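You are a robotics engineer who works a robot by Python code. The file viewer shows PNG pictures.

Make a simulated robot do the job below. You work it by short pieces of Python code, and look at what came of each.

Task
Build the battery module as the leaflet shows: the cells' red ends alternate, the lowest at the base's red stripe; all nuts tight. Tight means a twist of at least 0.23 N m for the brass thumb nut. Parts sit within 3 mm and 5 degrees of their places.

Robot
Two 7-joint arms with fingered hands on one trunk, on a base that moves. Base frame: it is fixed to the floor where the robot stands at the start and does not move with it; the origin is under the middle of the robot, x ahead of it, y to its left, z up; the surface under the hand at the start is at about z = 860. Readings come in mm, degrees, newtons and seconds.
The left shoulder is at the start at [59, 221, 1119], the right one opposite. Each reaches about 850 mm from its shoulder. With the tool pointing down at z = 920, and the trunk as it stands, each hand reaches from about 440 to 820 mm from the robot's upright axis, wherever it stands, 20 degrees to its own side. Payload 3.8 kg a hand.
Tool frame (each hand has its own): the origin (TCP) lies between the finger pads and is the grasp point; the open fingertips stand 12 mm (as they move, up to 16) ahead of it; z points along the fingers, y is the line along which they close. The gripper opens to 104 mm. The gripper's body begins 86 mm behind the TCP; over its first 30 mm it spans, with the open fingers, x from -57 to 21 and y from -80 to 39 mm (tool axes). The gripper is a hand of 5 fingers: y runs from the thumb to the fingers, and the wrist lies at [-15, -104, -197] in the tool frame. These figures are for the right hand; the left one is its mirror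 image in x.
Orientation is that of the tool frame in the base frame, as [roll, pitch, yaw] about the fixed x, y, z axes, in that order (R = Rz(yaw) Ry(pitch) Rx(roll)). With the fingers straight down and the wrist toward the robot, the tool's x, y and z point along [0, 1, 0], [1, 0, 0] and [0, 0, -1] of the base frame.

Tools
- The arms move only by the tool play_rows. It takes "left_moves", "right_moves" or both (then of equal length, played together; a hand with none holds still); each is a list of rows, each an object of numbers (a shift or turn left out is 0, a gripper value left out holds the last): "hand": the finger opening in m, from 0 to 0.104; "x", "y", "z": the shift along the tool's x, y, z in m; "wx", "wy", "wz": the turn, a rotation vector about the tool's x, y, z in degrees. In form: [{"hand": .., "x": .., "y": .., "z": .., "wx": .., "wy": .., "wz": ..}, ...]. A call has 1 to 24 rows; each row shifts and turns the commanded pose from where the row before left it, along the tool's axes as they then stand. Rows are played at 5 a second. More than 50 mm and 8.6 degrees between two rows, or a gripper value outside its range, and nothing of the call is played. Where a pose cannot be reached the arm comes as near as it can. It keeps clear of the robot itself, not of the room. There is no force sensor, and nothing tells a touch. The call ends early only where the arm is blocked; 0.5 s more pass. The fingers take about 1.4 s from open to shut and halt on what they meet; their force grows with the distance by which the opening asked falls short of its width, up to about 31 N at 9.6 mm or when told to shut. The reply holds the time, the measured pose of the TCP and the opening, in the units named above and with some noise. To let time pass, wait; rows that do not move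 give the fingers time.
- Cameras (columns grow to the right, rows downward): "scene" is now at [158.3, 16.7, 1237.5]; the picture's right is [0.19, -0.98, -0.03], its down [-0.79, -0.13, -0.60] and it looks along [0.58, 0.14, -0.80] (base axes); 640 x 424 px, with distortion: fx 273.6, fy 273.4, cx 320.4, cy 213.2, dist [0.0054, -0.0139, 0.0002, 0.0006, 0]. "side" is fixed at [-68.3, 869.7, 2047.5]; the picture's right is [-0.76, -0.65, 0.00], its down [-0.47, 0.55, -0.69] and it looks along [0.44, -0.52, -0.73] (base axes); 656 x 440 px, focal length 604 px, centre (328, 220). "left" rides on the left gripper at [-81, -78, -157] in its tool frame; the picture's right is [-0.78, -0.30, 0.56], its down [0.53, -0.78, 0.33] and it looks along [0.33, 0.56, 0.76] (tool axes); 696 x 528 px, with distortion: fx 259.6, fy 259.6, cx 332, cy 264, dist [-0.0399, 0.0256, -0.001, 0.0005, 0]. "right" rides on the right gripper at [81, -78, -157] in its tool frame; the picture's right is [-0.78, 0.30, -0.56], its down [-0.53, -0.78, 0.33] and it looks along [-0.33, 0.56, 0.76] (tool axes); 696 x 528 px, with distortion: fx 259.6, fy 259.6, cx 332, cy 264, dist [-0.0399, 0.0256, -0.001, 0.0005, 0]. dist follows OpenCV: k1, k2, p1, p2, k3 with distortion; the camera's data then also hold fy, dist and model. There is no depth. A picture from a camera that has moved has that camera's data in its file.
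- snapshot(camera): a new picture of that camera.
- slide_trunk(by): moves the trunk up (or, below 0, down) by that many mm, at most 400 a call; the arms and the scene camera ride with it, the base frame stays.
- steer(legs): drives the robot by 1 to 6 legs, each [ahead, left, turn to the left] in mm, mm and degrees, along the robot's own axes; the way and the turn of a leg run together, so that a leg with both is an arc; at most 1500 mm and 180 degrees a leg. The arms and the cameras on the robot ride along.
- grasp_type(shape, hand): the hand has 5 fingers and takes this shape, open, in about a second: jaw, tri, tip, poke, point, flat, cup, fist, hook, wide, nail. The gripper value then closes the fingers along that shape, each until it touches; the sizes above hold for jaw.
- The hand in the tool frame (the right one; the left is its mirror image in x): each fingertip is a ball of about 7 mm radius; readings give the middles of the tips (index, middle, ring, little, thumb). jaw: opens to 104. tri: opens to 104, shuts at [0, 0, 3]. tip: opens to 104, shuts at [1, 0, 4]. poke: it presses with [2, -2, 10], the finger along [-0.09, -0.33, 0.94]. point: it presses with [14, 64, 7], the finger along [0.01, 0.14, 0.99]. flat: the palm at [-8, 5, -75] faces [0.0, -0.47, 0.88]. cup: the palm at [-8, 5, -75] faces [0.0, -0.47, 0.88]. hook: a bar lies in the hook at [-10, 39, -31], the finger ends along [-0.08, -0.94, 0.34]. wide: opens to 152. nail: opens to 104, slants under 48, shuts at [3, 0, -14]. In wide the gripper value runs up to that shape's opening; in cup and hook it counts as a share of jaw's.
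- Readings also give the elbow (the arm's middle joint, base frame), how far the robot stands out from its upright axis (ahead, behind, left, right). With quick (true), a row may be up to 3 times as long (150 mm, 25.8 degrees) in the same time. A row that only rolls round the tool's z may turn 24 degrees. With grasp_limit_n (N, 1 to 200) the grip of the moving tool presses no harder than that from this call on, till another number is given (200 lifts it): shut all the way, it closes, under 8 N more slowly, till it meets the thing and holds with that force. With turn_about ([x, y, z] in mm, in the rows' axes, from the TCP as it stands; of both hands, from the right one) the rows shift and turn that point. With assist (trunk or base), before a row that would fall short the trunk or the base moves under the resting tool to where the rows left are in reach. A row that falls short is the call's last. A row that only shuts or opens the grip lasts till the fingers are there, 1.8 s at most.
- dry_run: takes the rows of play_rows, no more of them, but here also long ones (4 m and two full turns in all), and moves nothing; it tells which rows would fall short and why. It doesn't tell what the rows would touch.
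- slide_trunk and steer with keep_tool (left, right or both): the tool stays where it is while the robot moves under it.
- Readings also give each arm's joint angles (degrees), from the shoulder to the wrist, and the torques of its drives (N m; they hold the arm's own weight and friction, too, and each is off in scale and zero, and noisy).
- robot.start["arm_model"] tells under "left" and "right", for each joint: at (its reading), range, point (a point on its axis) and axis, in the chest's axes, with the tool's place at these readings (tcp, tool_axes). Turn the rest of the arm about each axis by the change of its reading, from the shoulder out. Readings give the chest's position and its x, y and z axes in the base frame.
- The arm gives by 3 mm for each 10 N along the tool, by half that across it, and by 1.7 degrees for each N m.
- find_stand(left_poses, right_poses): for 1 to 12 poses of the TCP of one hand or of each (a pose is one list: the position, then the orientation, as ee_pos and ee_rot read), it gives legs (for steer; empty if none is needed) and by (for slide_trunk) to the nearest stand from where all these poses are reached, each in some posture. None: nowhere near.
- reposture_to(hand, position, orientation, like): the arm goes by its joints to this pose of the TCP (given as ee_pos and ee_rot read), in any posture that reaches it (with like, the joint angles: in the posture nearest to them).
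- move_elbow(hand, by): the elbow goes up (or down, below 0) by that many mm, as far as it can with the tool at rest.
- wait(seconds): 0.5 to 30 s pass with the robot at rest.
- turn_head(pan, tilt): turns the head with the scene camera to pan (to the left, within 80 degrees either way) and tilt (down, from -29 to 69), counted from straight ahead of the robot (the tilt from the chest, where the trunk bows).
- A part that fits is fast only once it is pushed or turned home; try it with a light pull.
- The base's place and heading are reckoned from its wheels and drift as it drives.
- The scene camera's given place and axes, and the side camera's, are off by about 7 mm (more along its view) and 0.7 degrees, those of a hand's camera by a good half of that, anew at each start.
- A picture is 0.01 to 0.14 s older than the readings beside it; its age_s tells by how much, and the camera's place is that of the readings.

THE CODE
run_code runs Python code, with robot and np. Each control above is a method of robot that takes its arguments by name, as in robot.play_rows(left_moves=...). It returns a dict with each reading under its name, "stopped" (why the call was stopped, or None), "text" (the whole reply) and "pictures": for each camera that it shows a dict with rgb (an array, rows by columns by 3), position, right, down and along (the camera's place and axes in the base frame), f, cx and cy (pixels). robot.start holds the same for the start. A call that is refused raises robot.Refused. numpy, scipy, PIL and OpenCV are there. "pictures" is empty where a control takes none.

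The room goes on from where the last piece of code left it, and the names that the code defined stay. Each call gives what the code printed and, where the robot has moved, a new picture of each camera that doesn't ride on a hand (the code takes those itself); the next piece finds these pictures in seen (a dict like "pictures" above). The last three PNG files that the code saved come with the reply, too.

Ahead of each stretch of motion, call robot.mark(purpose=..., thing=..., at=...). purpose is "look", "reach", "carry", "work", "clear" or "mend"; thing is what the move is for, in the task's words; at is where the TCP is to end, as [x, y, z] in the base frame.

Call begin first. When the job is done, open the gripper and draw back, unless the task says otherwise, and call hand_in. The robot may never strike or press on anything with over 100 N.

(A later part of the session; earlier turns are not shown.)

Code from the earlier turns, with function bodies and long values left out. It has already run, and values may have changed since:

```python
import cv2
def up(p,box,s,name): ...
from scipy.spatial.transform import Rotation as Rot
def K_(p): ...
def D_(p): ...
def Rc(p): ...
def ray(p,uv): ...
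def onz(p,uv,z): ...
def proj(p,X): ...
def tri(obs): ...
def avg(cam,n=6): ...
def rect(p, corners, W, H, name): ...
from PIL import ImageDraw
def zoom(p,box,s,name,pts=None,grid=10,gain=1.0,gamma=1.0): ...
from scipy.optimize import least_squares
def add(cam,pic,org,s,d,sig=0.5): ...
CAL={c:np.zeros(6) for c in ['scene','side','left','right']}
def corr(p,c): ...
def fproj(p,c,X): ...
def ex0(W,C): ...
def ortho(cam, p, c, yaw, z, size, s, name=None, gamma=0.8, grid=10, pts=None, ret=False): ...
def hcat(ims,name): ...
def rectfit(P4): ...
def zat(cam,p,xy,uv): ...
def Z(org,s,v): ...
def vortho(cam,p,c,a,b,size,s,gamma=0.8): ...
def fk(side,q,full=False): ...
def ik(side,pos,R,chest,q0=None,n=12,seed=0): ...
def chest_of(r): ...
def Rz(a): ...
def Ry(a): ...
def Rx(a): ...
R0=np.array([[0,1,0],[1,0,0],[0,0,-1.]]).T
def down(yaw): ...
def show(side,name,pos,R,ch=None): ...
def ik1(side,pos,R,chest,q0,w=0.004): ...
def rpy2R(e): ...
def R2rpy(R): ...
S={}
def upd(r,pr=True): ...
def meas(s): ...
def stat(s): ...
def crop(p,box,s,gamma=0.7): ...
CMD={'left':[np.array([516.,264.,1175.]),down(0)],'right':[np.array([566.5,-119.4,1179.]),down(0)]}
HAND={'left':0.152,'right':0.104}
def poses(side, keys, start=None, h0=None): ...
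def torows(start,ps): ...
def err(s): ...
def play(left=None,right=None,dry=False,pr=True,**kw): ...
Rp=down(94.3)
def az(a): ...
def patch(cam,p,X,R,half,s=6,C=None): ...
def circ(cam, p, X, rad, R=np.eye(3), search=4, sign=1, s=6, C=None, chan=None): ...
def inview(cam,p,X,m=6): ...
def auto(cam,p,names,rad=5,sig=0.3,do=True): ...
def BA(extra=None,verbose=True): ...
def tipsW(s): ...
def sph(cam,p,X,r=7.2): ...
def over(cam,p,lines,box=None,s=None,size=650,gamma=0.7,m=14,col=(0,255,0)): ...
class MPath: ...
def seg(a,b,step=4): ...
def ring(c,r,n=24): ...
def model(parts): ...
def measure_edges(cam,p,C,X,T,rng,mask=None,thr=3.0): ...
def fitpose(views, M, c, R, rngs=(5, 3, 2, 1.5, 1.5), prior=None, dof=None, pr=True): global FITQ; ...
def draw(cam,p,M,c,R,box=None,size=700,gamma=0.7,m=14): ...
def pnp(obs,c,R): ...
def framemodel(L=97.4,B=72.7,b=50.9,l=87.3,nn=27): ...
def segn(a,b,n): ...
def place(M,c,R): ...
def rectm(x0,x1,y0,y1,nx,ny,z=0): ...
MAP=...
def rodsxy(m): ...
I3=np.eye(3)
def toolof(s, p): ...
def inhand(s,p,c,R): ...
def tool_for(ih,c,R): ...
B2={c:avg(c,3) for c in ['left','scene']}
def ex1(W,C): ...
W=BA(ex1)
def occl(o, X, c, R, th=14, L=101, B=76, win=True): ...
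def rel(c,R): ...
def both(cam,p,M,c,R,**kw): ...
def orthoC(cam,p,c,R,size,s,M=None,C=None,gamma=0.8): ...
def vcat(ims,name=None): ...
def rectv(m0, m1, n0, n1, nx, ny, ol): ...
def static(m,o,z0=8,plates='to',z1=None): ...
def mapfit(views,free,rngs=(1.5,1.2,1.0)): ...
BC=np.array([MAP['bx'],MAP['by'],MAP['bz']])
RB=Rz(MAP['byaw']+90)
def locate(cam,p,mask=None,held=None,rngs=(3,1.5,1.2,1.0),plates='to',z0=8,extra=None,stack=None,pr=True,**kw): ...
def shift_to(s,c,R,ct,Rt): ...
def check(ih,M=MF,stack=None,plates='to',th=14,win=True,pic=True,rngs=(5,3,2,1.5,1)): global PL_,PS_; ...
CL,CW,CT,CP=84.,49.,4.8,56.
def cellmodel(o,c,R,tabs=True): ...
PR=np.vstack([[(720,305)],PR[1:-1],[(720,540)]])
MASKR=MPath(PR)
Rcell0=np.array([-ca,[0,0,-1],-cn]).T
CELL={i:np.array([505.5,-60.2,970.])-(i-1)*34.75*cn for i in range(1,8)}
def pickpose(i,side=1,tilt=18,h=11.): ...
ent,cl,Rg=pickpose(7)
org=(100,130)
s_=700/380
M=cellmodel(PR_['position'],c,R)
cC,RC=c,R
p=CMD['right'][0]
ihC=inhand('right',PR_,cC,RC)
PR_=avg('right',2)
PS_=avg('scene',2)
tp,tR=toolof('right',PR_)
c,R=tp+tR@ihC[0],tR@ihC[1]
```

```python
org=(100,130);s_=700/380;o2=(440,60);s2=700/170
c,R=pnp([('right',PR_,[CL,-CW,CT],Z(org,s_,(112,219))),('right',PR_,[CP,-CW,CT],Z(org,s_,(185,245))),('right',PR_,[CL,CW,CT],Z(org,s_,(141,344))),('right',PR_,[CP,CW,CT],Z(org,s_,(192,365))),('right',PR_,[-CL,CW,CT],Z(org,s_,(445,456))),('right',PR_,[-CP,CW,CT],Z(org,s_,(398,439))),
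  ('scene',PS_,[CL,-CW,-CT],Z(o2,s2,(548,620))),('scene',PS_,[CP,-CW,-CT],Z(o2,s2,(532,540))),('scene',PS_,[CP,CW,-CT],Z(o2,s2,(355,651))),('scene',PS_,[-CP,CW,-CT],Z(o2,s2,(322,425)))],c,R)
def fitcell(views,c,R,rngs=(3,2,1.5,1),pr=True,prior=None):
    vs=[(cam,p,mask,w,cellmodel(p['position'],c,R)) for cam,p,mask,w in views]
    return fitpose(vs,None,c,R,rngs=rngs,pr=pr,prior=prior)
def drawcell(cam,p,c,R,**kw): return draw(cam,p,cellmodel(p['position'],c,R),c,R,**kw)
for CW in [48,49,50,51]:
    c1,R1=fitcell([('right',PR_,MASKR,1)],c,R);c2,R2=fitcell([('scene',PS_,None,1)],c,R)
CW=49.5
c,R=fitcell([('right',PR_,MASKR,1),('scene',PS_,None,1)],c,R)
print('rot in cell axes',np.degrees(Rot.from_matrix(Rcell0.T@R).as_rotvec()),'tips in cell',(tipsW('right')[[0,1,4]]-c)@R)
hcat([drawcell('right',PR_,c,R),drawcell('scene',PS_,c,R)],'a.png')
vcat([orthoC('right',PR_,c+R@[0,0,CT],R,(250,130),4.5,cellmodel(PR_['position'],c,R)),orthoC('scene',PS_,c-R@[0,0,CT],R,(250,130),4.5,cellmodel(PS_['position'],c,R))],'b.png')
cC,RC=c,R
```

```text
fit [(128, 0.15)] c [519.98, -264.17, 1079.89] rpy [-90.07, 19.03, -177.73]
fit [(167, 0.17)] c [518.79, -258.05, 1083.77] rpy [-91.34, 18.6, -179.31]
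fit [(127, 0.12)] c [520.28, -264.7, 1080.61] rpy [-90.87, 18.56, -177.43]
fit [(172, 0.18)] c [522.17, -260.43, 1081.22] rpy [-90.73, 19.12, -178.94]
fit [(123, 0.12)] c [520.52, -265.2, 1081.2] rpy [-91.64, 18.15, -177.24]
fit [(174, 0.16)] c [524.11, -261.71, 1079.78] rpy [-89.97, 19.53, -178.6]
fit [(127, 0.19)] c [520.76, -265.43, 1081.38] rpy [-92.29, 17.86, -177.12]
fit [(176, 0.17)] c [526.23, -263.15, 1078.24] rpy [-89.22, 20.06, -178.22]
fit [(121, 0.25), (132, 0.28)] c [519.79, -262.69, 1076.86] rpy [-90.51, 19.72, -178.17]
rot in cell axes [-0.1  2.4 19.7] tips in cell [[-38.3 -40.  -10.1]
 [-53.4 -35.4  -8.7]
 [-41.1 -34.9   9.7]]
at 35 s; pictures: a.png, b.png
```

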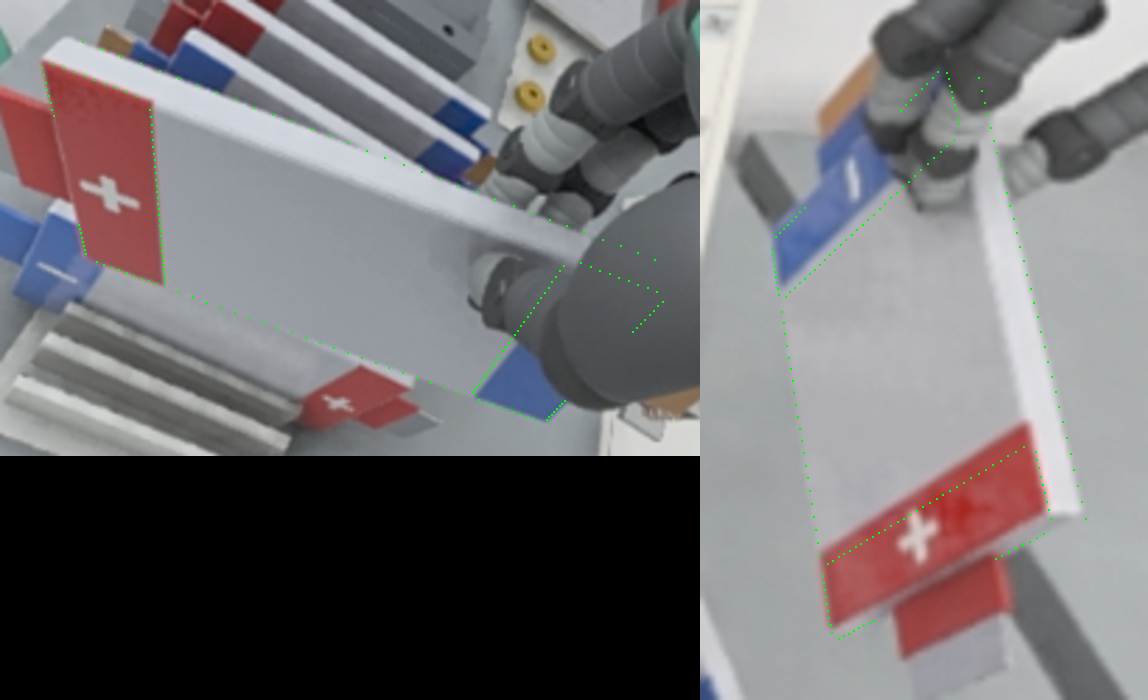

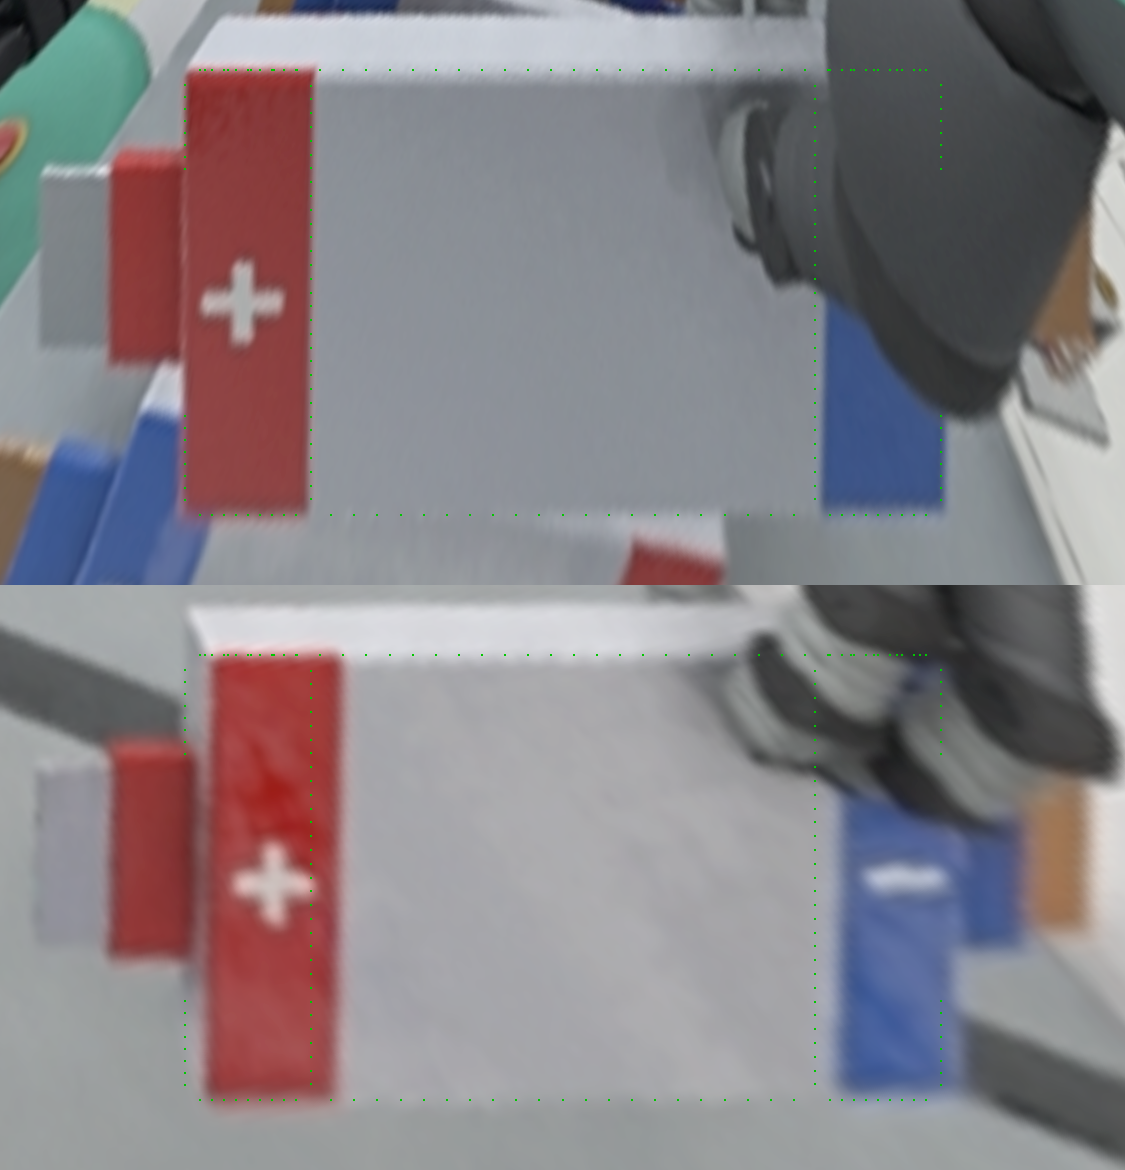

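```python
CW=50.;CT=5.2
cC,RC=fitcell([('right',PR_,MASKR,1)],cC,RC)
ihC=inhand('right',PR_,cC,RC);print(ihC[0],np.degrees(Rot.from_matrix(ihC[1]).as_rotvec()))
CH3=chest_of(S)
def HO(psi,al,roll,C):
    return np.array(C,float),Rz(psi)@Ry(al)@R0@Rz(roll)
for psi,al,C in [(45,65,(480,20,1085)),(45,55,(480,20,1085)),(55,60,(480,30,1085)),(35,60,(490,10,1085)),(60,70,(480,30,1085))]:
    c,R=HO(psi,al,19,C);rp,rR=tool_for(ihC,c,R)
    print(psi,al,'L',ik1('left',c,R,CH3,np.array(S['left_joint angles'])),'R',ik1('right',rp,rR,CH3,np.array(S['right_joint angles'])))
cH,RH=HO(52,62,19,(480,25,1085));rp,rR=tool_for(ihC,cH,RH)
lp=cH-RH@[0,0,60];pl=CMD['left'][0]
L=[dict(p=lp,R=RH,via=pl+[0,-40,110],n=14)];Rr_=[dict(p=rp,R=rR,n=14)]
print(rp,lp);play(L,Rr_,dry=True);play(L+[dict(p=cH-RH@[0,0,3.5],n=3)],Rr_,dry=True)
```

```text
fit [(114, 0.09)] c [520.87, -265.09, 1081.03] rpy [-92.11, 17.89, -177.08]
[ 23.4 -11.4  48.5] [ 99.2 -15.3  13.9]
45 65 L (array([ 81.2,  31.4, -71. ,  76.5, 106.6, -88.7,  77.2]), np.float64(0.0014503927505652118), np.float64(26.34093124950074)) R (array([ 52.2,  49.3, -49.3, 126.4,  45.1, -43.1,  26.6]), np.float64(0.014072387589028493), np.float64(17.57113850004376))
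45 55 L (array([ 84.8,  32.2, -73.8,  82.3,  99.9, -87.7,  81.3]), np.float64(0.001241046737234031), np.float64(27.2776872232443)) R (array([ 34.6,  48. , -38.2, 129.5,  36.9, -33.2,  22.8]), np.float64(0.020932137258927647), np.float64(14.508181981787658))
55 60 L (array([ 78.8,  36.6, -67.5,  87. ,  98.7, -86.2,  90.6]), np.float64(0.0010761570724603644), np.float64(28.818988518157383)) R (array([ 48.4,  49.2, -46.5, 121.1,  64.4, -32.2,   3.3]), np.float64(0.010140433649736194), np.float64(22.940988510180546))
35 60 L (array([ 87.6,  24.6, -77.9,  67.6, 107.9, -90.8,  65.9]), np.float64(0.0018976538485201172), np.float64(24.19054077197984)) R (array([ 41.8,  46.9, -43.9, 131.9,  23.7, -47.7,  39.1]), np.float64(0.005631429162723915), np.float64(12.087196912506954))
60 70 L (array([ 70.6,  37.8, -59.6,  86.9, 101.4, -84.6,  92.6]), np.float64(0.0009543350538602128), np.float64(30.42268820854514)) R (array([ 65.4,  47.6, -57.8, 113.7,  78.5, -40.1,  -2.5]), np.float64(0.001752621365312749), np.float64(30.25579916239957))
[ 485.    -5.3 1130.7] [ 512.6   66.7 1113.2]
14 rows; every row is in reach
left fingertips at the last pose, as now bent (base frame): [[548.0, 67.0, 1066.0], [536.0, 79.0, 1060.0], [523.0, 122.0, 1138.0], [518.0, 135.0, 1139.0], [480.0, 57.0, 1162.0]]
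right fingertips at the last pose, as now bent (base frame): [[489.0, 4.0, 1134.0], [499.0, -7.0, 1134.0], [477.0, -55.0, 1181.0], [485.0, -64.0, 1184.0], [481.0, -11.0, 1123.0]]
17 rows; every row is in reach
left fingertips at the last pose, as now bent (base frame): [[517.0, 28.0, 1040.0], [505.0, 40.0, 1033.0], [492.0, 83.0, 1111.0], [487.0, 96.0, 1112.0], [450.0, 18.0, 1135.0]]
right fingertips at the last pose, as now bent (base frame): [[489.0, 4.0, 1134.0], [499.0, -7.0, 1134.0], [477.0, -55.0, 1181.0], [485.0, -64.0, 1184.0], [481.0, -11.0, 1123.0]]
at 35 s; pictures: scene, side
```

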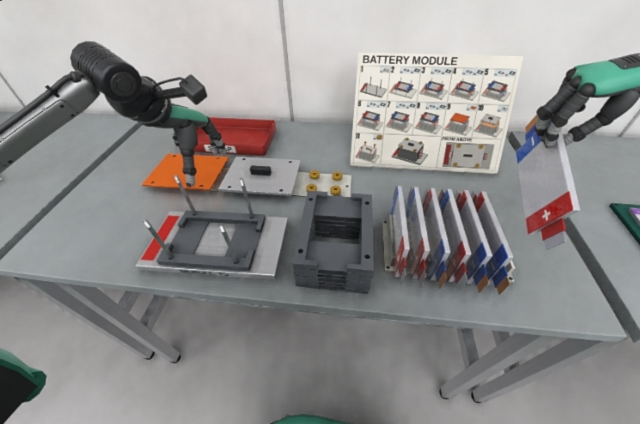

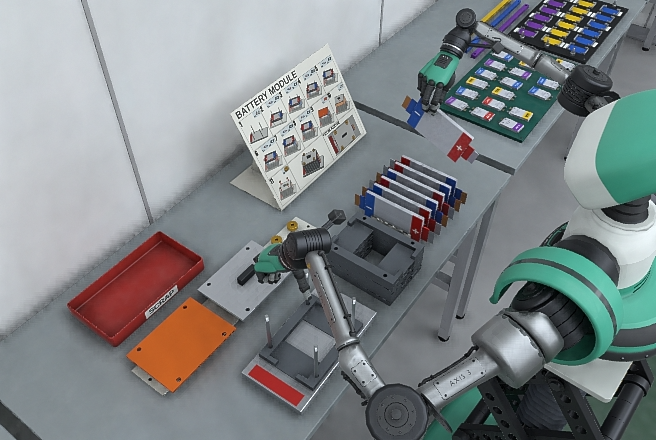

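```python
def boxd(X,c,R,h):
    q=np.abs((X-c)@R)-h;return np.linalg.norm(np.maximum(q,0),axis=1)+np.minimum(q.max(1),0)
NSTACK=6;NLAYER=1
def clearance(X):
    d={}
    d['rods']=min(boxd(X,q+[0,0,65],I3,np.array([4,4,65])).min() for q in rodsxy(MAP))
    if NSTACK: d['stack']=boxd(X,np.array([470.1,67.4,864.5+7*NSTACK]),Rz(3.7),np.array([98,73,7*NSTACK])).min()
    d['rack']=boxd(X,np.array([513,-164,920.]),Rz(4.3),np.array([115,110,50])).min()
    d['module']=boxd(X,BC+[0,0,7*NLAYER],RB,np.array([98,73,7*NLAYER+.1])).min()
    return d
def pathclear(side,keys,pts):
    ps=poses(side,keys);D=[clearance(p+np.array(pts,float)@R.T) for p,R,h in ps]
    print(side,{k:(round(min(d[k] for d in D)),int(np.argmin([d[k] for d in D]))) for k in D[0]})
def outline(ih,L,B,z0=0,z1=0):
    P_=np.array([[x,y,z] for x in np.linspace(-L,L,13) for y in np.linspace(-B,B,9) for z in(z0,z1)]);return ih[0]+P_@ih[1].T
OPENPTS=[[-9,66,11],[9,66,11],[0,-67,10],[0,75,-20],[-81,-78,-135],[50,30,-45]]
cH,RH=HO(58,68,19,(480,25,1085));rp,rR=tool_for(ihC,cH,RH)
lp=cH-RH@[0,0,50];pl=CMD['left'][0]
L=[dict(p=lp,R=RH,via=pl+[0,-40,110],n=15)];Rr_=[dict(p=rp,R=rR,n=15)]
pathclear('left',L,OPENPTS);pathclear('right',Rr_,outline(ihC,100,50))
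robot.mark(purpose='carry',thing='cell',at=rp.round().tolist())
play(L,Rr_);stat('right')
PL_=avg('left',3);PR_=avg('right',2);PS_=avg('scene',2)
hcat([drawcell('left',PL_,cH,RH,box=(200,130,640,528)),drawcell('right',PR_,cH,RH,box=(100,130,480,460))],'a.png')
```

```text
left {'rods': (68, 7), 'stack': (91, 14), 'rack': (133, 14), 'module': (151, 0)}
right {'rods': (168, 14), 'stack': (56, 10), 'rack': (30, 2), 'module': (184, 14)}
left t 39.7 n 15 at [502.6, 64.4, 1103.4] err [-2.   0.1 -0.3] [0.09, 0.02, -0.23] w 101.8 q [66.2, 31.7, -44.5, 79.3, 91.9, -98.3, 86.9]
right t 39.7 n 15 at [492.1, 1.3, 1131.4] err [ 1.4  1.7 -1.3] [0.08, -0.06, 0.03] w 7.2 q [90.1, 55.0, -87.6, 116.1, 80.7, -21.9, 7.3]
right [492.1, 1.3, 1131.4] [147.9, 1.1, 148.4] w 7.2 q [90.1, 55.0, -87.6, 116.1, 80.7, -21.9, 7.3] tq [14.23, -0.78, 11.96, -1.3, 0.13, 2.2, -0.03] tips [[10.1, 9.2, 3.1], [-11.3, 12.0, 4.0], [-24.7, -4.7, -66.5], [-37.4, -4.8, -69.4], [-3.3, -8.6, 0.9]]
at 40 s; pictures: scene, side, a.png
```

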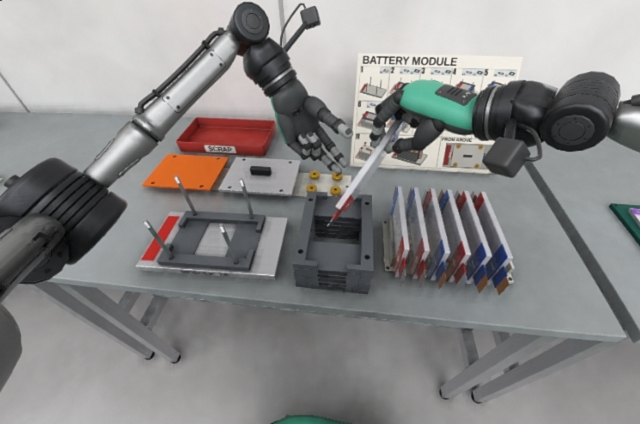

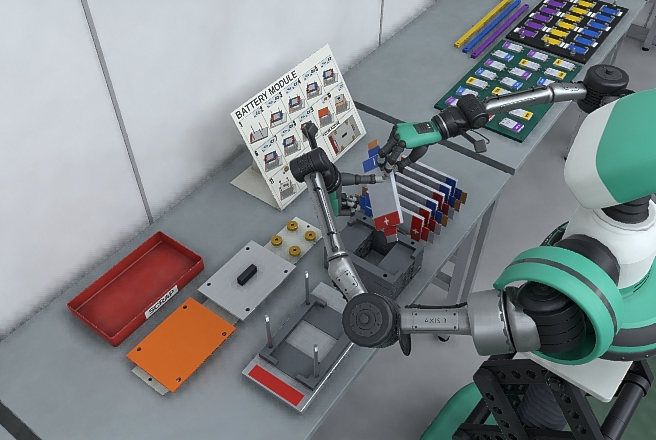

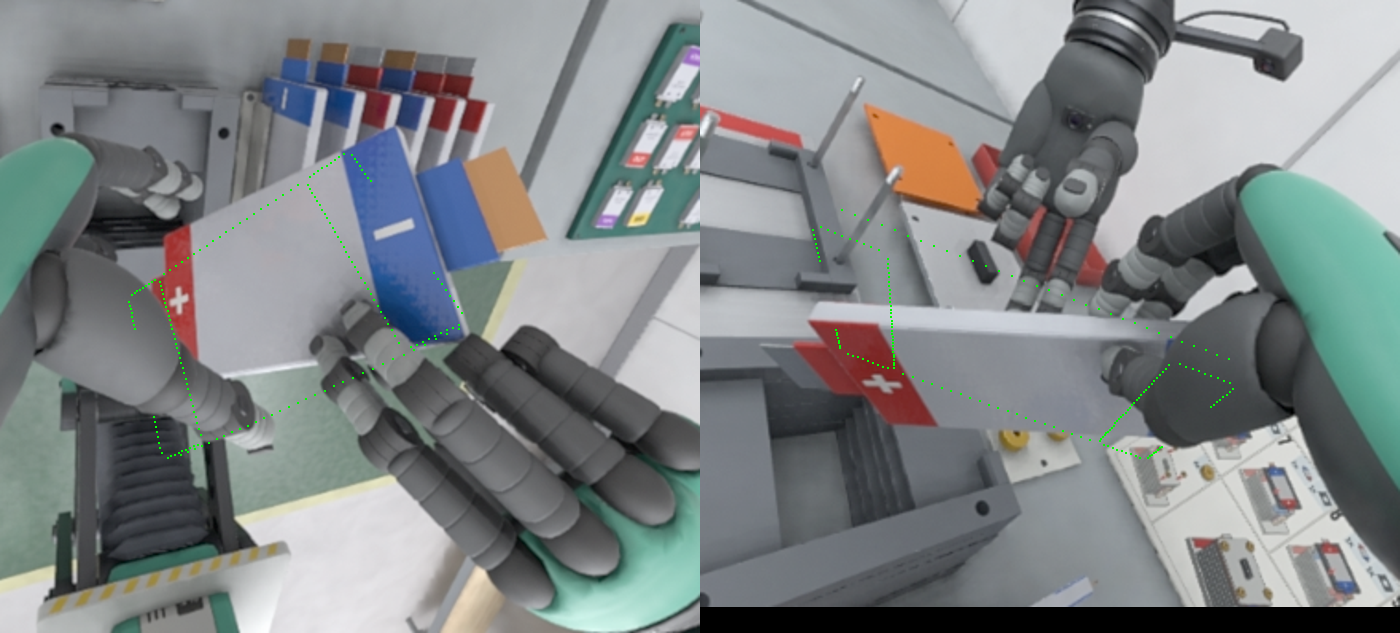

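```python
org=(200,130);s_=700/440;o2=(100,130);s2=700/380
c,R=pnp([('left',PL_,X,Z(org,s_,v)) for X,v in[([-CL,CW,-CT],(394,127)),([-CP,CW,-CT],(342,151)),([-CL,-CW,-CT],(461,338)),([CP,CW,-CT],(190,225)),([CL,CW,-CT],(164,238))]]+
  [('right',PR_,X,Z(o2,s2,v)) for X,v in[([CL,-CW,CT],(110,320)),([CP,-CW,CT],(180,324)),([CP,CW,CT],(237,427)),([CL,CW,CT],(187,422))]],cH,RH)
PLO=np.array([(-9,310),(75,315),(165,243),(245,210),(305,218),(332,240),(320,272),(270,272),(275,290),(320,345),(365,370),(376,400),(368,420),(325,412),(222,365),(160,450),(150,540),(-9,540)])
MASKO=MPath(PLO)
def handmask(cam,p,side,extra=None):
    # mask of the other hand's pinching fingers, from its readings
    tp,tR=meas(side);m=MPath();m.m[:]=(extra.m if extra is not None else 0);tips=np.array(S[side+'_fingertips']);sx=1 if side=='right' else -1
    chains=[[tips[0],tips[0]+[0,10,-15],[sx*12,32,-36],[sx*14,30,-80]],[tips[1],tips[1]+[0,12,-13],[-sx*8,36,-36],[-sx*5,32,-85]],[tips[4],tips[4]+[0,-12,-24],[0,-30,-60]],[[-sx*26,25,-35],[-sx*24,30,-80]],[[-sx*42,20,-42],[-sx*42,25,-80]]]
    for ch in chains:
        ch=np.array(ch,float)
        for a,b in zip(ch[:-1],ch[1:]):
            for t in np.linspace(0,1,6):
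                X=tp+tR@(a+(b-a)*t)
                if (X-p['position'])@p['along']>20: cv2.fillPoly(m.m,[np.clip(np.round(sph(cam,p,X,11.5)),-999,1999).astype(np.int32)],1)
    return m
mk=handmask('left',PL_,'right',MASKO)
for CW in [49,49.5,50,50.5]:
    c1,R1=fitcell([('left',PL_,mk,1)],c,R)
CW=50
c1,R1=fitcell([('left',PL_,mk,1)],c,R);c2,R2=fitcell([('right',PR_,MASKR,1)],c,R)
print('tips in cell',(tipsW('right')[[0,1,4]]-c1)@R1, 'rot vs plan',np.degrees(Rot.from_matrix(RH.T@R1).as_rotvec()))
hcat([drawcell('left',PL_,c1,R1),drawcell('right',PR_,c1,R1),drawcell('scene',PS_,c1,R1,size=500)],'a.png')
orthoC('left',PL_,c1-R1@[0,0,CT],R1,(250,130),5.5,cellmodel(PL_['position'],c1,R1)).save('b.png')
cC,RC=c1,R1
```

```text
fit [(121, 0.2)] c [498.3, 20.04, 1079.75] rpy [-110.59, 36.82, 144.72]
fit [(121, 0.14)] c [497.48, 19.06, 1078.21] rpy [-110.75, 36.4, 143.97]
fit [(106, 0.1)] c [496.67, 18.09, 1076.69] rpy [-110.96, 36.05, 143.23]
fit [(106, 0.13)] c [496.16, 17.4, 1075.64] rpy [-110.84, 35.72, 142.77]
fit [(106, 0.1)] c [496.67, 18.09, 1076.69] rpy [-110.96, 36.05, 143.23]
fit [(110, 0.14)] c [496.54, 21.37, 1071.51] rpy [-110.98, 37.09, 143.74]
tips in cell [[-29.7 -48.1 -10.2]
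 [-47.4 -35.7 -10.5]
 [-37.5 -39.7   9. ]] rot vs plan [ 1.  -9.1 16.3]
at 40 s; pictures: a.png, b.png
```

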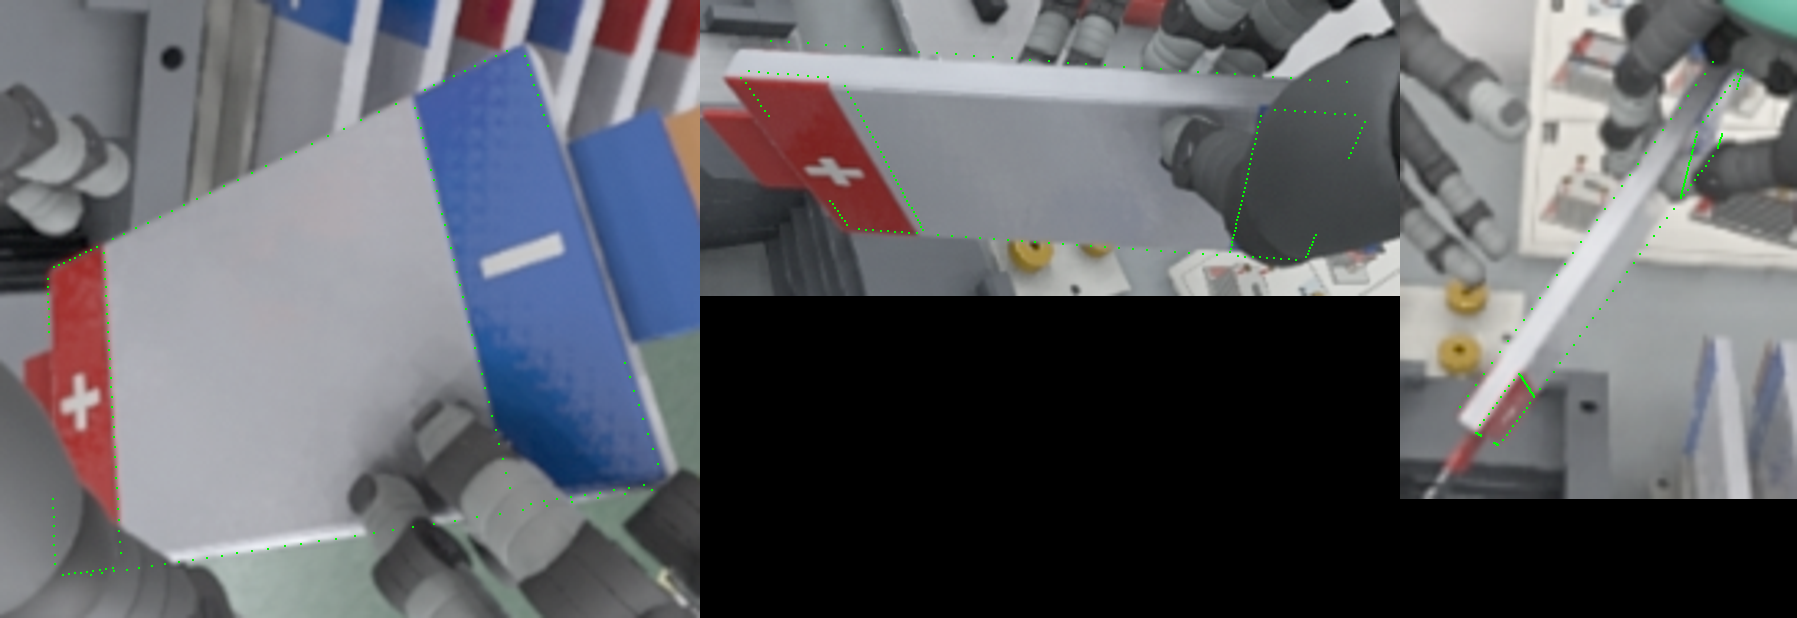

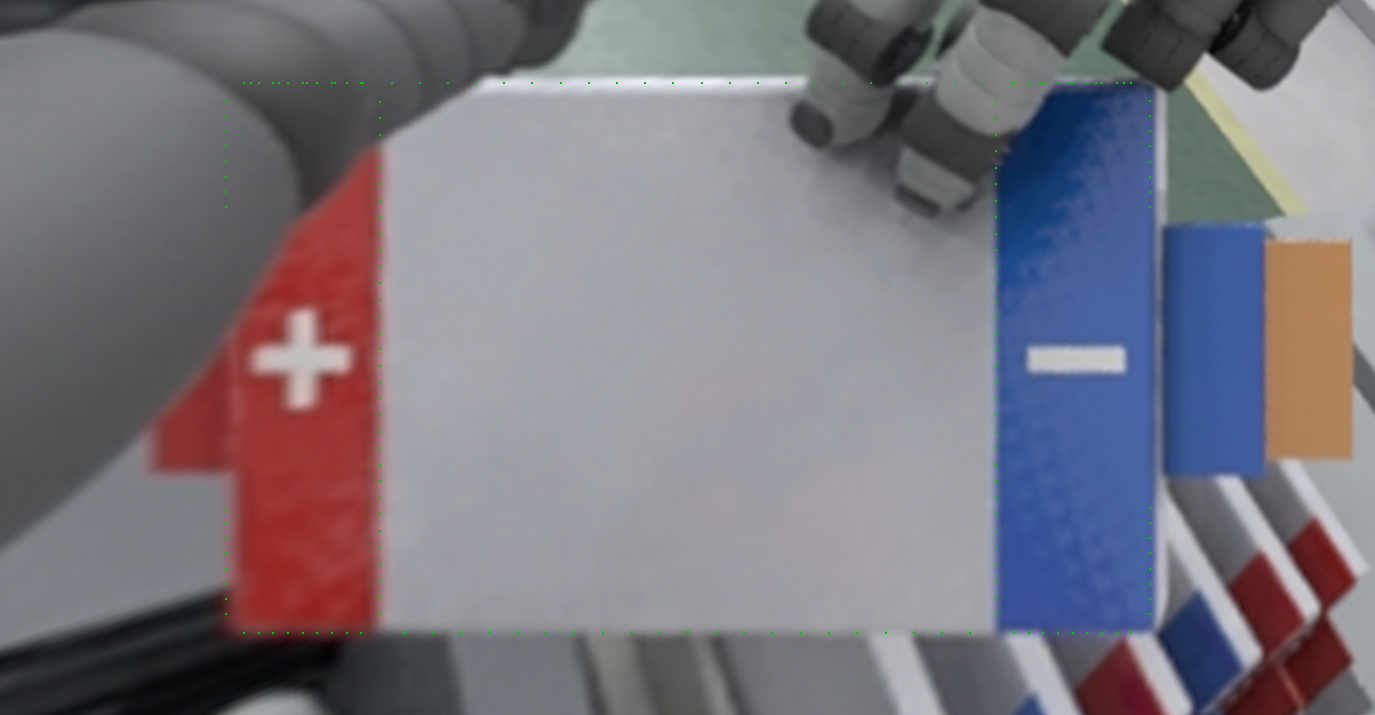

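```python
H0=dict(left=PL_,right=PR_,scene=PS_);S_H0=dict(S)
def marks(cam,p,names,box,s,name=None,gamma=0.7):
    im=crop(p,box,s,gamma);d=ImageDraw.Draw(im)
    for n in names:
        if not inview(cam,p,W[n]): continue
        u,v=fproj(p,CAL[cam],W[n])[0];x,y=(u-box[0]+.5)*s,(v-box[1]+.5)*s
        d.line([(x-4,y),(x+4,y)],fill=(0,255,0));d.line([(x,y-4),(x,y+4)],fill=(0,255,0));d.text((x+5,y+3),n,fill=(255,255,0))
    if name: im.save(name)
    return im
for k in ['FL','FR','NL','NR']: W['f2'+k]=W['fh'+k]-[0,0,14]
nm=[n for n in W if n[:2] in('f2','rt','th','oh','rs','nF','nN','nb','bF','bN') or (n[0]=='c' and n[1]!='7')]
marks('left',PL_,nm,(210,140,540,290),4,'a.png');marks('right',PR_,nm,(0,100,400,480),3.3,'b.png')
TL,TR=tipsW('left'),tipsW('right')
hcat([over('right',PR_,[sph('right',PR_,x) for x in TL[[0,1,4]]],size=500),over('left',PL_,[sph('left',PL_,x) for x in TR[[0,1]]],size=400),over('scene',PS_,[sph('scene',PS_,x) for x in np.r_[TL[[0,1,4]],TR[[0,4]]]],size=600)],'c.png')
```

```text
at 40 s; pictures: a.png, b.png, c.png
```

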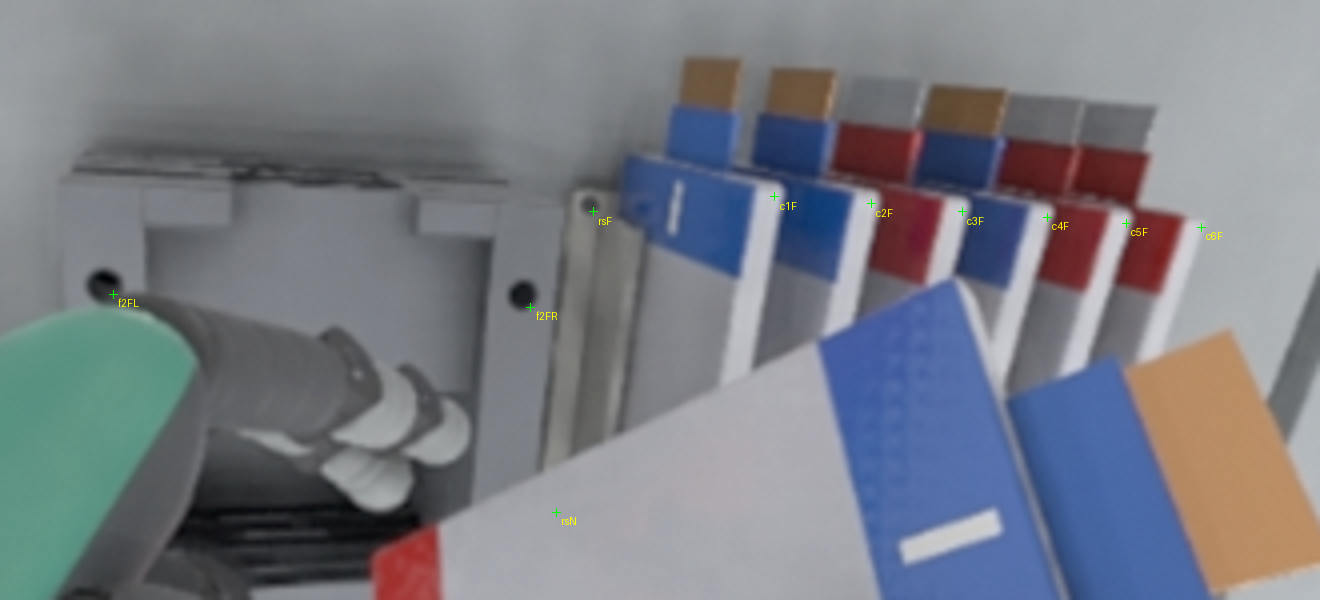

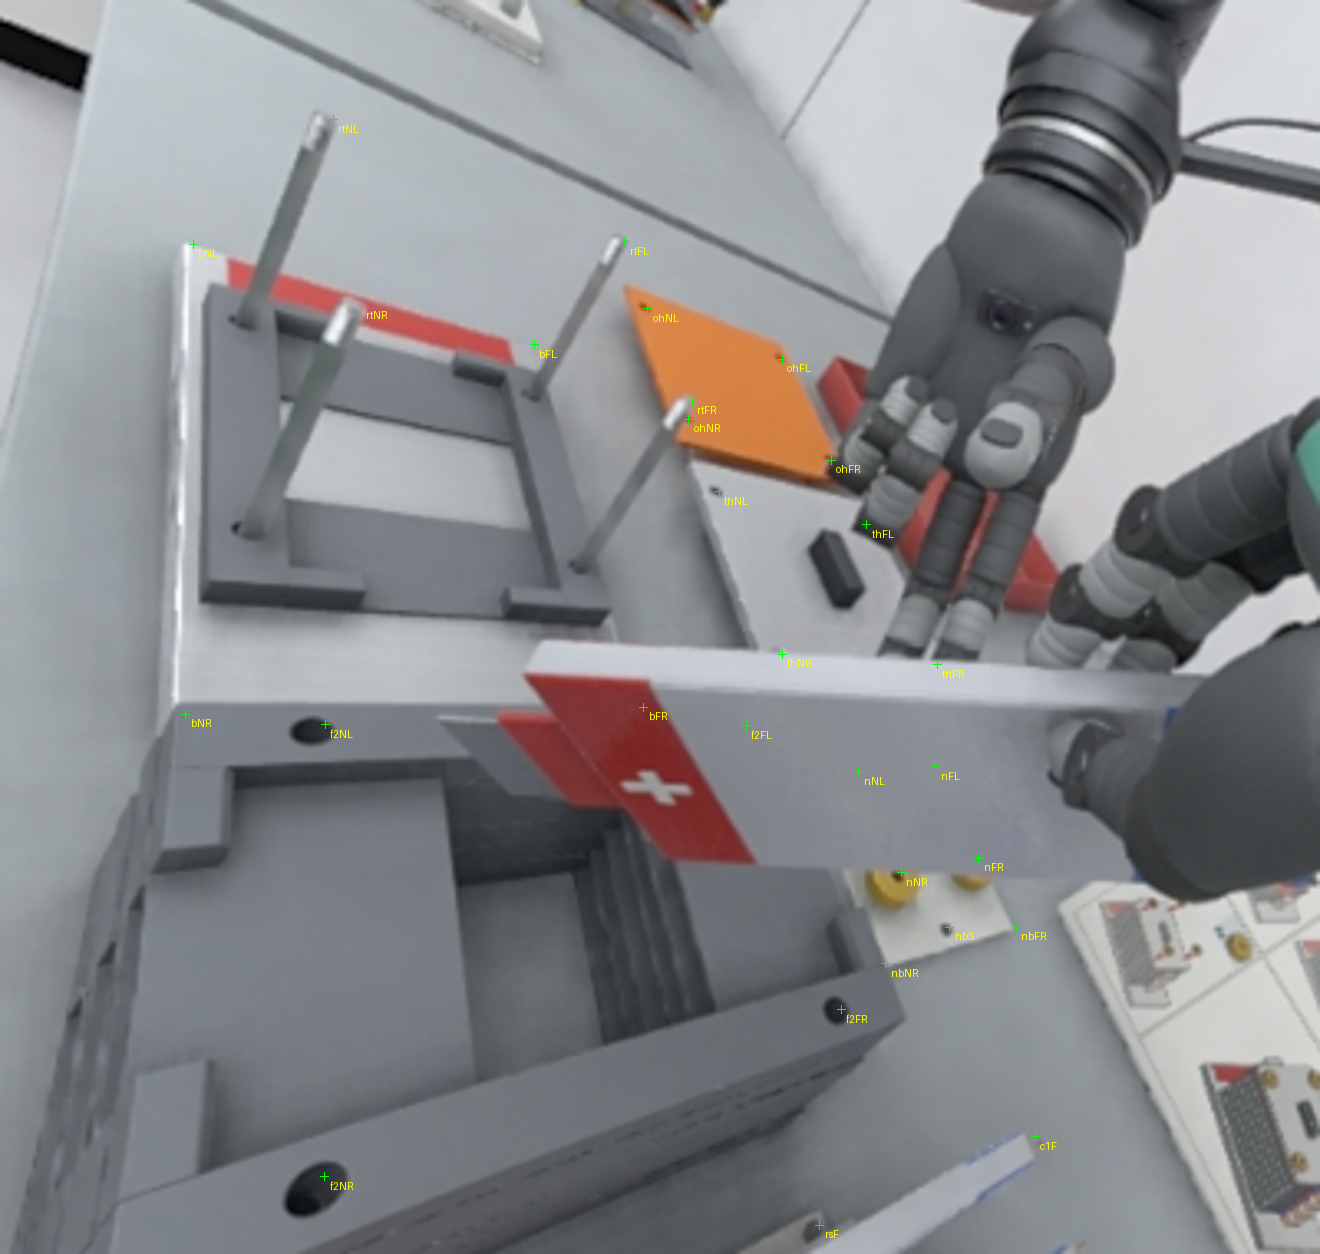

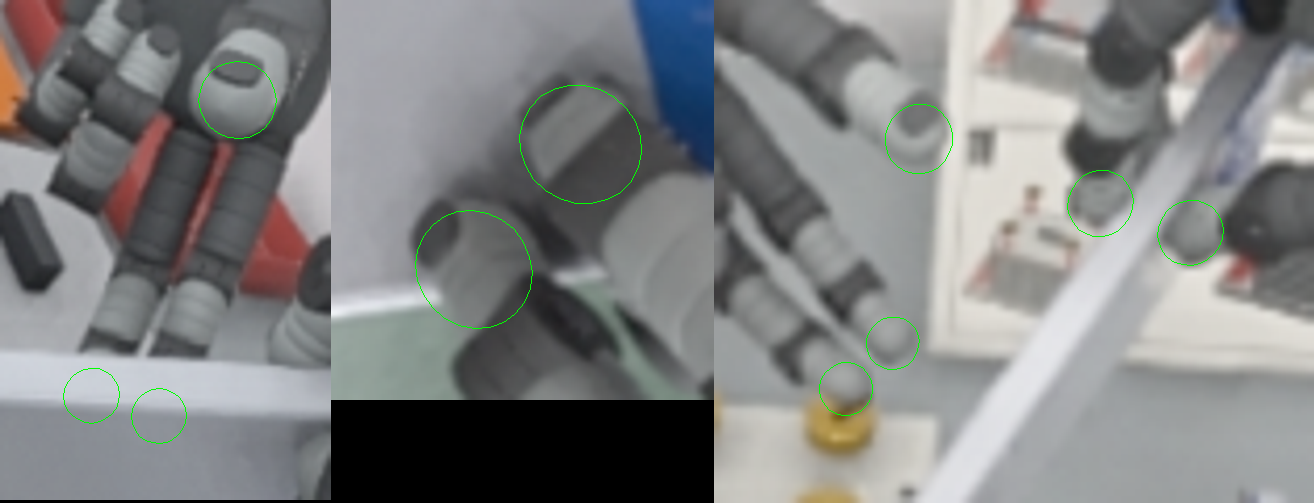

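```python
add('left',H0['left'],(210,140),4,dict(f2FL=(104,285),f2FR=(523,295),rsF=(590,205)),0.3)
add('left',H0['left'],(210,140),4,dict(c1F=(770,183),c2F=(865,190),c3F=(958,199),c4F=(1040,207),c5F=(1119,213),c6F=(1196,219)),0.8)
add('right',H0['right'],(0,100),3.3,dict(rtNL=(323,117),rtNR=(350,305),rtFL=(617,240),rtFR=(684,400),f2NL=(311,731),f2NR=(316,1189),f2FR=(836,1010),nNR=(897,875),nbS=(946,930),rsF=(813,1231),thNL=(714,491),ohNL=(645,307),nbFR=(1015,930)),0.4)
auto('scene',B2['scene'],['f2NL','f2NR','f2FL','f2FR']);auto('left',B2['left'],['f2FL'])
def ex2(W,C):
    r=ex1(W,C);P4=[W['f2'+k] for k in ['FL','FR','NL','NR']];z=np.array([p[2] for p in P4]);r+=list((z-z.mean())/.3)
    return r+[(np.linalg.norm(P4[0]-P4[2])-140)/.3,(np.linalg.norm(P4[1]-P4[3])-140)/.3,(np.linalg.norm(P4[0]-P4[1])-124)/.3,(np.linalg.norm(P4[2]-P4[3])-124)/.3]
CALold={k:v.copy() for k,v in CAL.items()};Wold=W
W=BA(ex2)
for pre in ['fh','f2','rt','th','oh','n','b']:
    print(pre,rectfit([W[pre+k] for k in ['FL','FR','NL','NR']]))
print([((W[f'c{i}F']+W[f'c{i}N'])/2-CELL[i]).round(1).tolist() for i in CELL])
for CW in [49,49.5,50]:
    c1,R1=fitcell([('left',PL_,mk,1)],cC,RC);c2,R2=fitcell([('right',PR_,MASKR,1)],c2,R2)
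    print('tips in cell',((tipsW('right')[[0,1,4]]-c1)@R1).ravel())
```

```text
scene f2NL [-0.5 -0.7  0. ] 1.74 | scene f2NR [ 1.2 -0.7  0. ] 1.76 | scene f2FL [-1.  1.  0.] 1.43 | scene f2FR [1.2 1.5 0. ] 1.6 | 
left f2FL [-0.5  1.5  0. ] 2.4 | 
scene rms 0.24 [-0.1, -0.06, 0.07, -0.01, -0.03, 0.01] []
left rms 0.21 [-0.32, -0.08, 0.04, 0.02, 0.01, 0.06] []
right rms 0.17 [-0.26, -0.63, 0.01, 0.06, -0.06, -0.04] []
side rms 0.3 [-0.02, 0.01, -0.0, 0.0, -0.0, -0.01] [('wFR', array([ 0.7, -1.3]))]
left rms 0.28 [0.84, -0.33, 0.54, 0.04, 0.02, 0.01] []
right rms 0.47 [-0.22, 0.5, -0.6, -0.03, 0.02, 0.04] [('nNR', array([-1.2,  0.1]))]
scene rms 0.2 [0.04, -0.0, 0.25, 0.0, 0.01, 0.02] []
left rms 0.22 [0.1, 0.2, -0.34, -0.03, -0.03, -0.1] []
scene rms 0.19 [-0.04, 0.08, -0.25, -0.01, 0.0, -0.02] []
left rms 0.33 [-0.26, 0.38, -0.13, -0.03, -0.02, 0.02] []
right rms 0.21 [0.51, 0.1, 0.53, -0.03, 0.06, 0.0] []
scene [-5.1, 0.8, 8.71, -0.74, -0.44, 0.18]
side [-1.04, 0.37, -0.48, 0.06, -0.08, -0.22]
left [3.92, 2.35, 2.4, 0.08, -0.11, 0.04]
right [0.02, 0.13, -1.25, 0.01, 0.22, 0.08]
fh (array([470.3,  67.6, 960.6]), np.float64(3.796099635101097), np.float64(140.01576198533508), np.float64(123.99098771892365))
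f2 (array([470.7,  67.9, 946.3]), np.float64(4.524637905259089), np.float64(139.96572210723318), np.float64(124.04331631033078))
rt (array([ 436.8,  335.4, 1009.1]), np.float64(5.963206860550798), np.float64(123.91279148707514), np.float64(139.9372846528799))
th (array([668.5, 308.4, 889. ]), np.float64(4.40397337458782), np.float64(123.97883578826054), np.float64(139.9796210573639))
oh (array([652.4, 528.1, 886. ]), np.float64(4.135330344699463), np.float64(123.98162908711363), np.float64(139.99943944206626))
n (array([682.1, 131.6, 876.9]), np.float64(4.3677166305015), np.float64(60.12077190802085), np.float64(64.9588641938296))
b (array([436.9, 335.1, 879.5]), np.float64(6.086453478334529), np.float64(157.21775902938302), np.float64(297.8101443910045))
[[0.5, 0.6, -2.6], [0.4, 0.5, -2.6], [0.1, 0.4, -2.6], [-0.0, 0.5, -2.5], [-0.3, 0.4, -2.5], [-0.2, 0.2, -2.5], [-0.2, 0.3, -2.4]]
fit [(113, 0.13)] c [495.76, 16.53, 1075.31] rpy [-111.22, 36.14, 143.23]
fit [(111, 0.15)] c [497.19, 21.88, 1070.56] rpy [-110.82, 37.44, 143.15]
tips in cell [-30.4 -48.5 -12.5 -48.1 -36.1 -12.8 -38.2 -40.2   6.8]
fit [(119, 0.14)] c [495.94, 17.52, 1077.44] rpy [-110.73, 36.33, 143.99]
fit [(110, 0.13)] c [497.8, 22.43, 1069.78] rpy [-110.85, 37.28, 143.46]
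tips in cell [-29.6 -47.  -10.6 -47.3 -34.6 -10.7 -37.2 -38.7   8.8]
fit [(105, 0.09)] c [495.11, 16.53, 1075.9] rpy [-110.98, 35.98, 143.23]
fit [(110, 0.15)] c [498.09, 22.57, 1069.51] rpy [-110.98, 37.13, 143.74]
tips in cell [-30.4 -47.8 -12.4 -48.1 -35.4 -12.8 -38.2 -39.4   6.8]
at 40 s; pictures: none, as the robot has not moved
```

```python
def fitdims(views,c,R):
    global CL,CW,CT,CP
    for rng in (3,2,1.5,1.2,1):
        d0=np.array([CL,CW,CT,CP]);D=[]
        for cam,p,mask,w in views:
            M=cellmodel(p['position'],c,R);ok,uv,nr=measure_edges(cam,p,CAL[cam],c+M[0]@R.T,M[1]@R.T,rng,mask);X=M[0][ok]
            J=np.zeros((len(X),3,4));J[:,0,0]=np.sign(X[:,0])*(np.abs(np.abs(X[:,0])-CL)<.01);J[:,1,1]=np.sign(X[:,1])*(np.abs(np.abs(X[:,1])-CW)<.01);J[:,2,2]=np.sign(X[:,2]);J[:,0,3]=np.sign(X[:,0])*(np.abs(np.abs(X[:,0])-CP)<.01)
            D.append((cam,p,X,J,uv[ok],nr[ok],w))
        def f(x):
            R2=Rot.from_rotvec(np.radians(x[3:6])).as_matrix()@R;E=x[10:].reshape(-1,6)
            return np.concatenate([w*((fproj(p,CAL[cam]+E[k],c+x[:3]+(X+J@x[6:10])@R2.T)-uv)*nr).sum(1) for k,(cam,p,X,J,uv,nr,w) in enumerate(D)]+[(0.5*E/[.7,.7,.7,.06,.06,.06]).ravel(),0.5*(d0+x[6:10]-[84,49.5,5,56])/[.4,1,.7,1]])
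        s=least_squares(f,np.zeros(10+6*len(views)),loss='soft_l1',f_scale=0.3);x=s.x
        c=c+x[:3];R=Rot.from_rotvec(np.radians(x[3:6])).as_matrix()@R;CL,CW,CT,CP=d0+x[6:10]
    print('dims',CL,CW,CT,CP,'c',c,R2rpy(R),'E',x[10:].reshape(-1,6).round(2).tolist(),'med',np.median(np.abs(s.fun)))
    return c,R
CW=49.5
mr=MPath(PR,np.array([(310,310),(345,300),(380,290),(440,300),(440,400),(310,360)]))
c,R=fitdims([('left',PL_,mk,1),('right',PR_,mr,1),('scene',PS_,handmask('scene',PS_,'right'),0.7)],(c1+c2)/2,R1)
print('tips in cell',((tipsW('right')[[0,1,4]]-c)@R).ravel())
hcat([drawcell('left',PL_,c,R),drawcell('right',PR_,c,R),drawcell('scene',PS_,c,R,size=500)],'a.png')
```

```text
dims 82.21464799779154 50.813178183224274 4.636784684491589 54.412120833553544 c [ 496.1   19.  1073.2] [-111.    36.8  144.1] E [[-0.44, -0.08, -0.19, -0.0, -0.02, 0.01], [3.03, 0.05, -1.87, -0.02, -0.01, -0.02], [-0.11, 0.44, 0.35, -0.01, -0.03, 0.01]] med 0.18403802520311358
tips in cell [-33.1 -50.  -10.6 -50.7 -37.5 -10.5 -40.5 -41.8   8.9]
at 40 s; pictures: a.png
```

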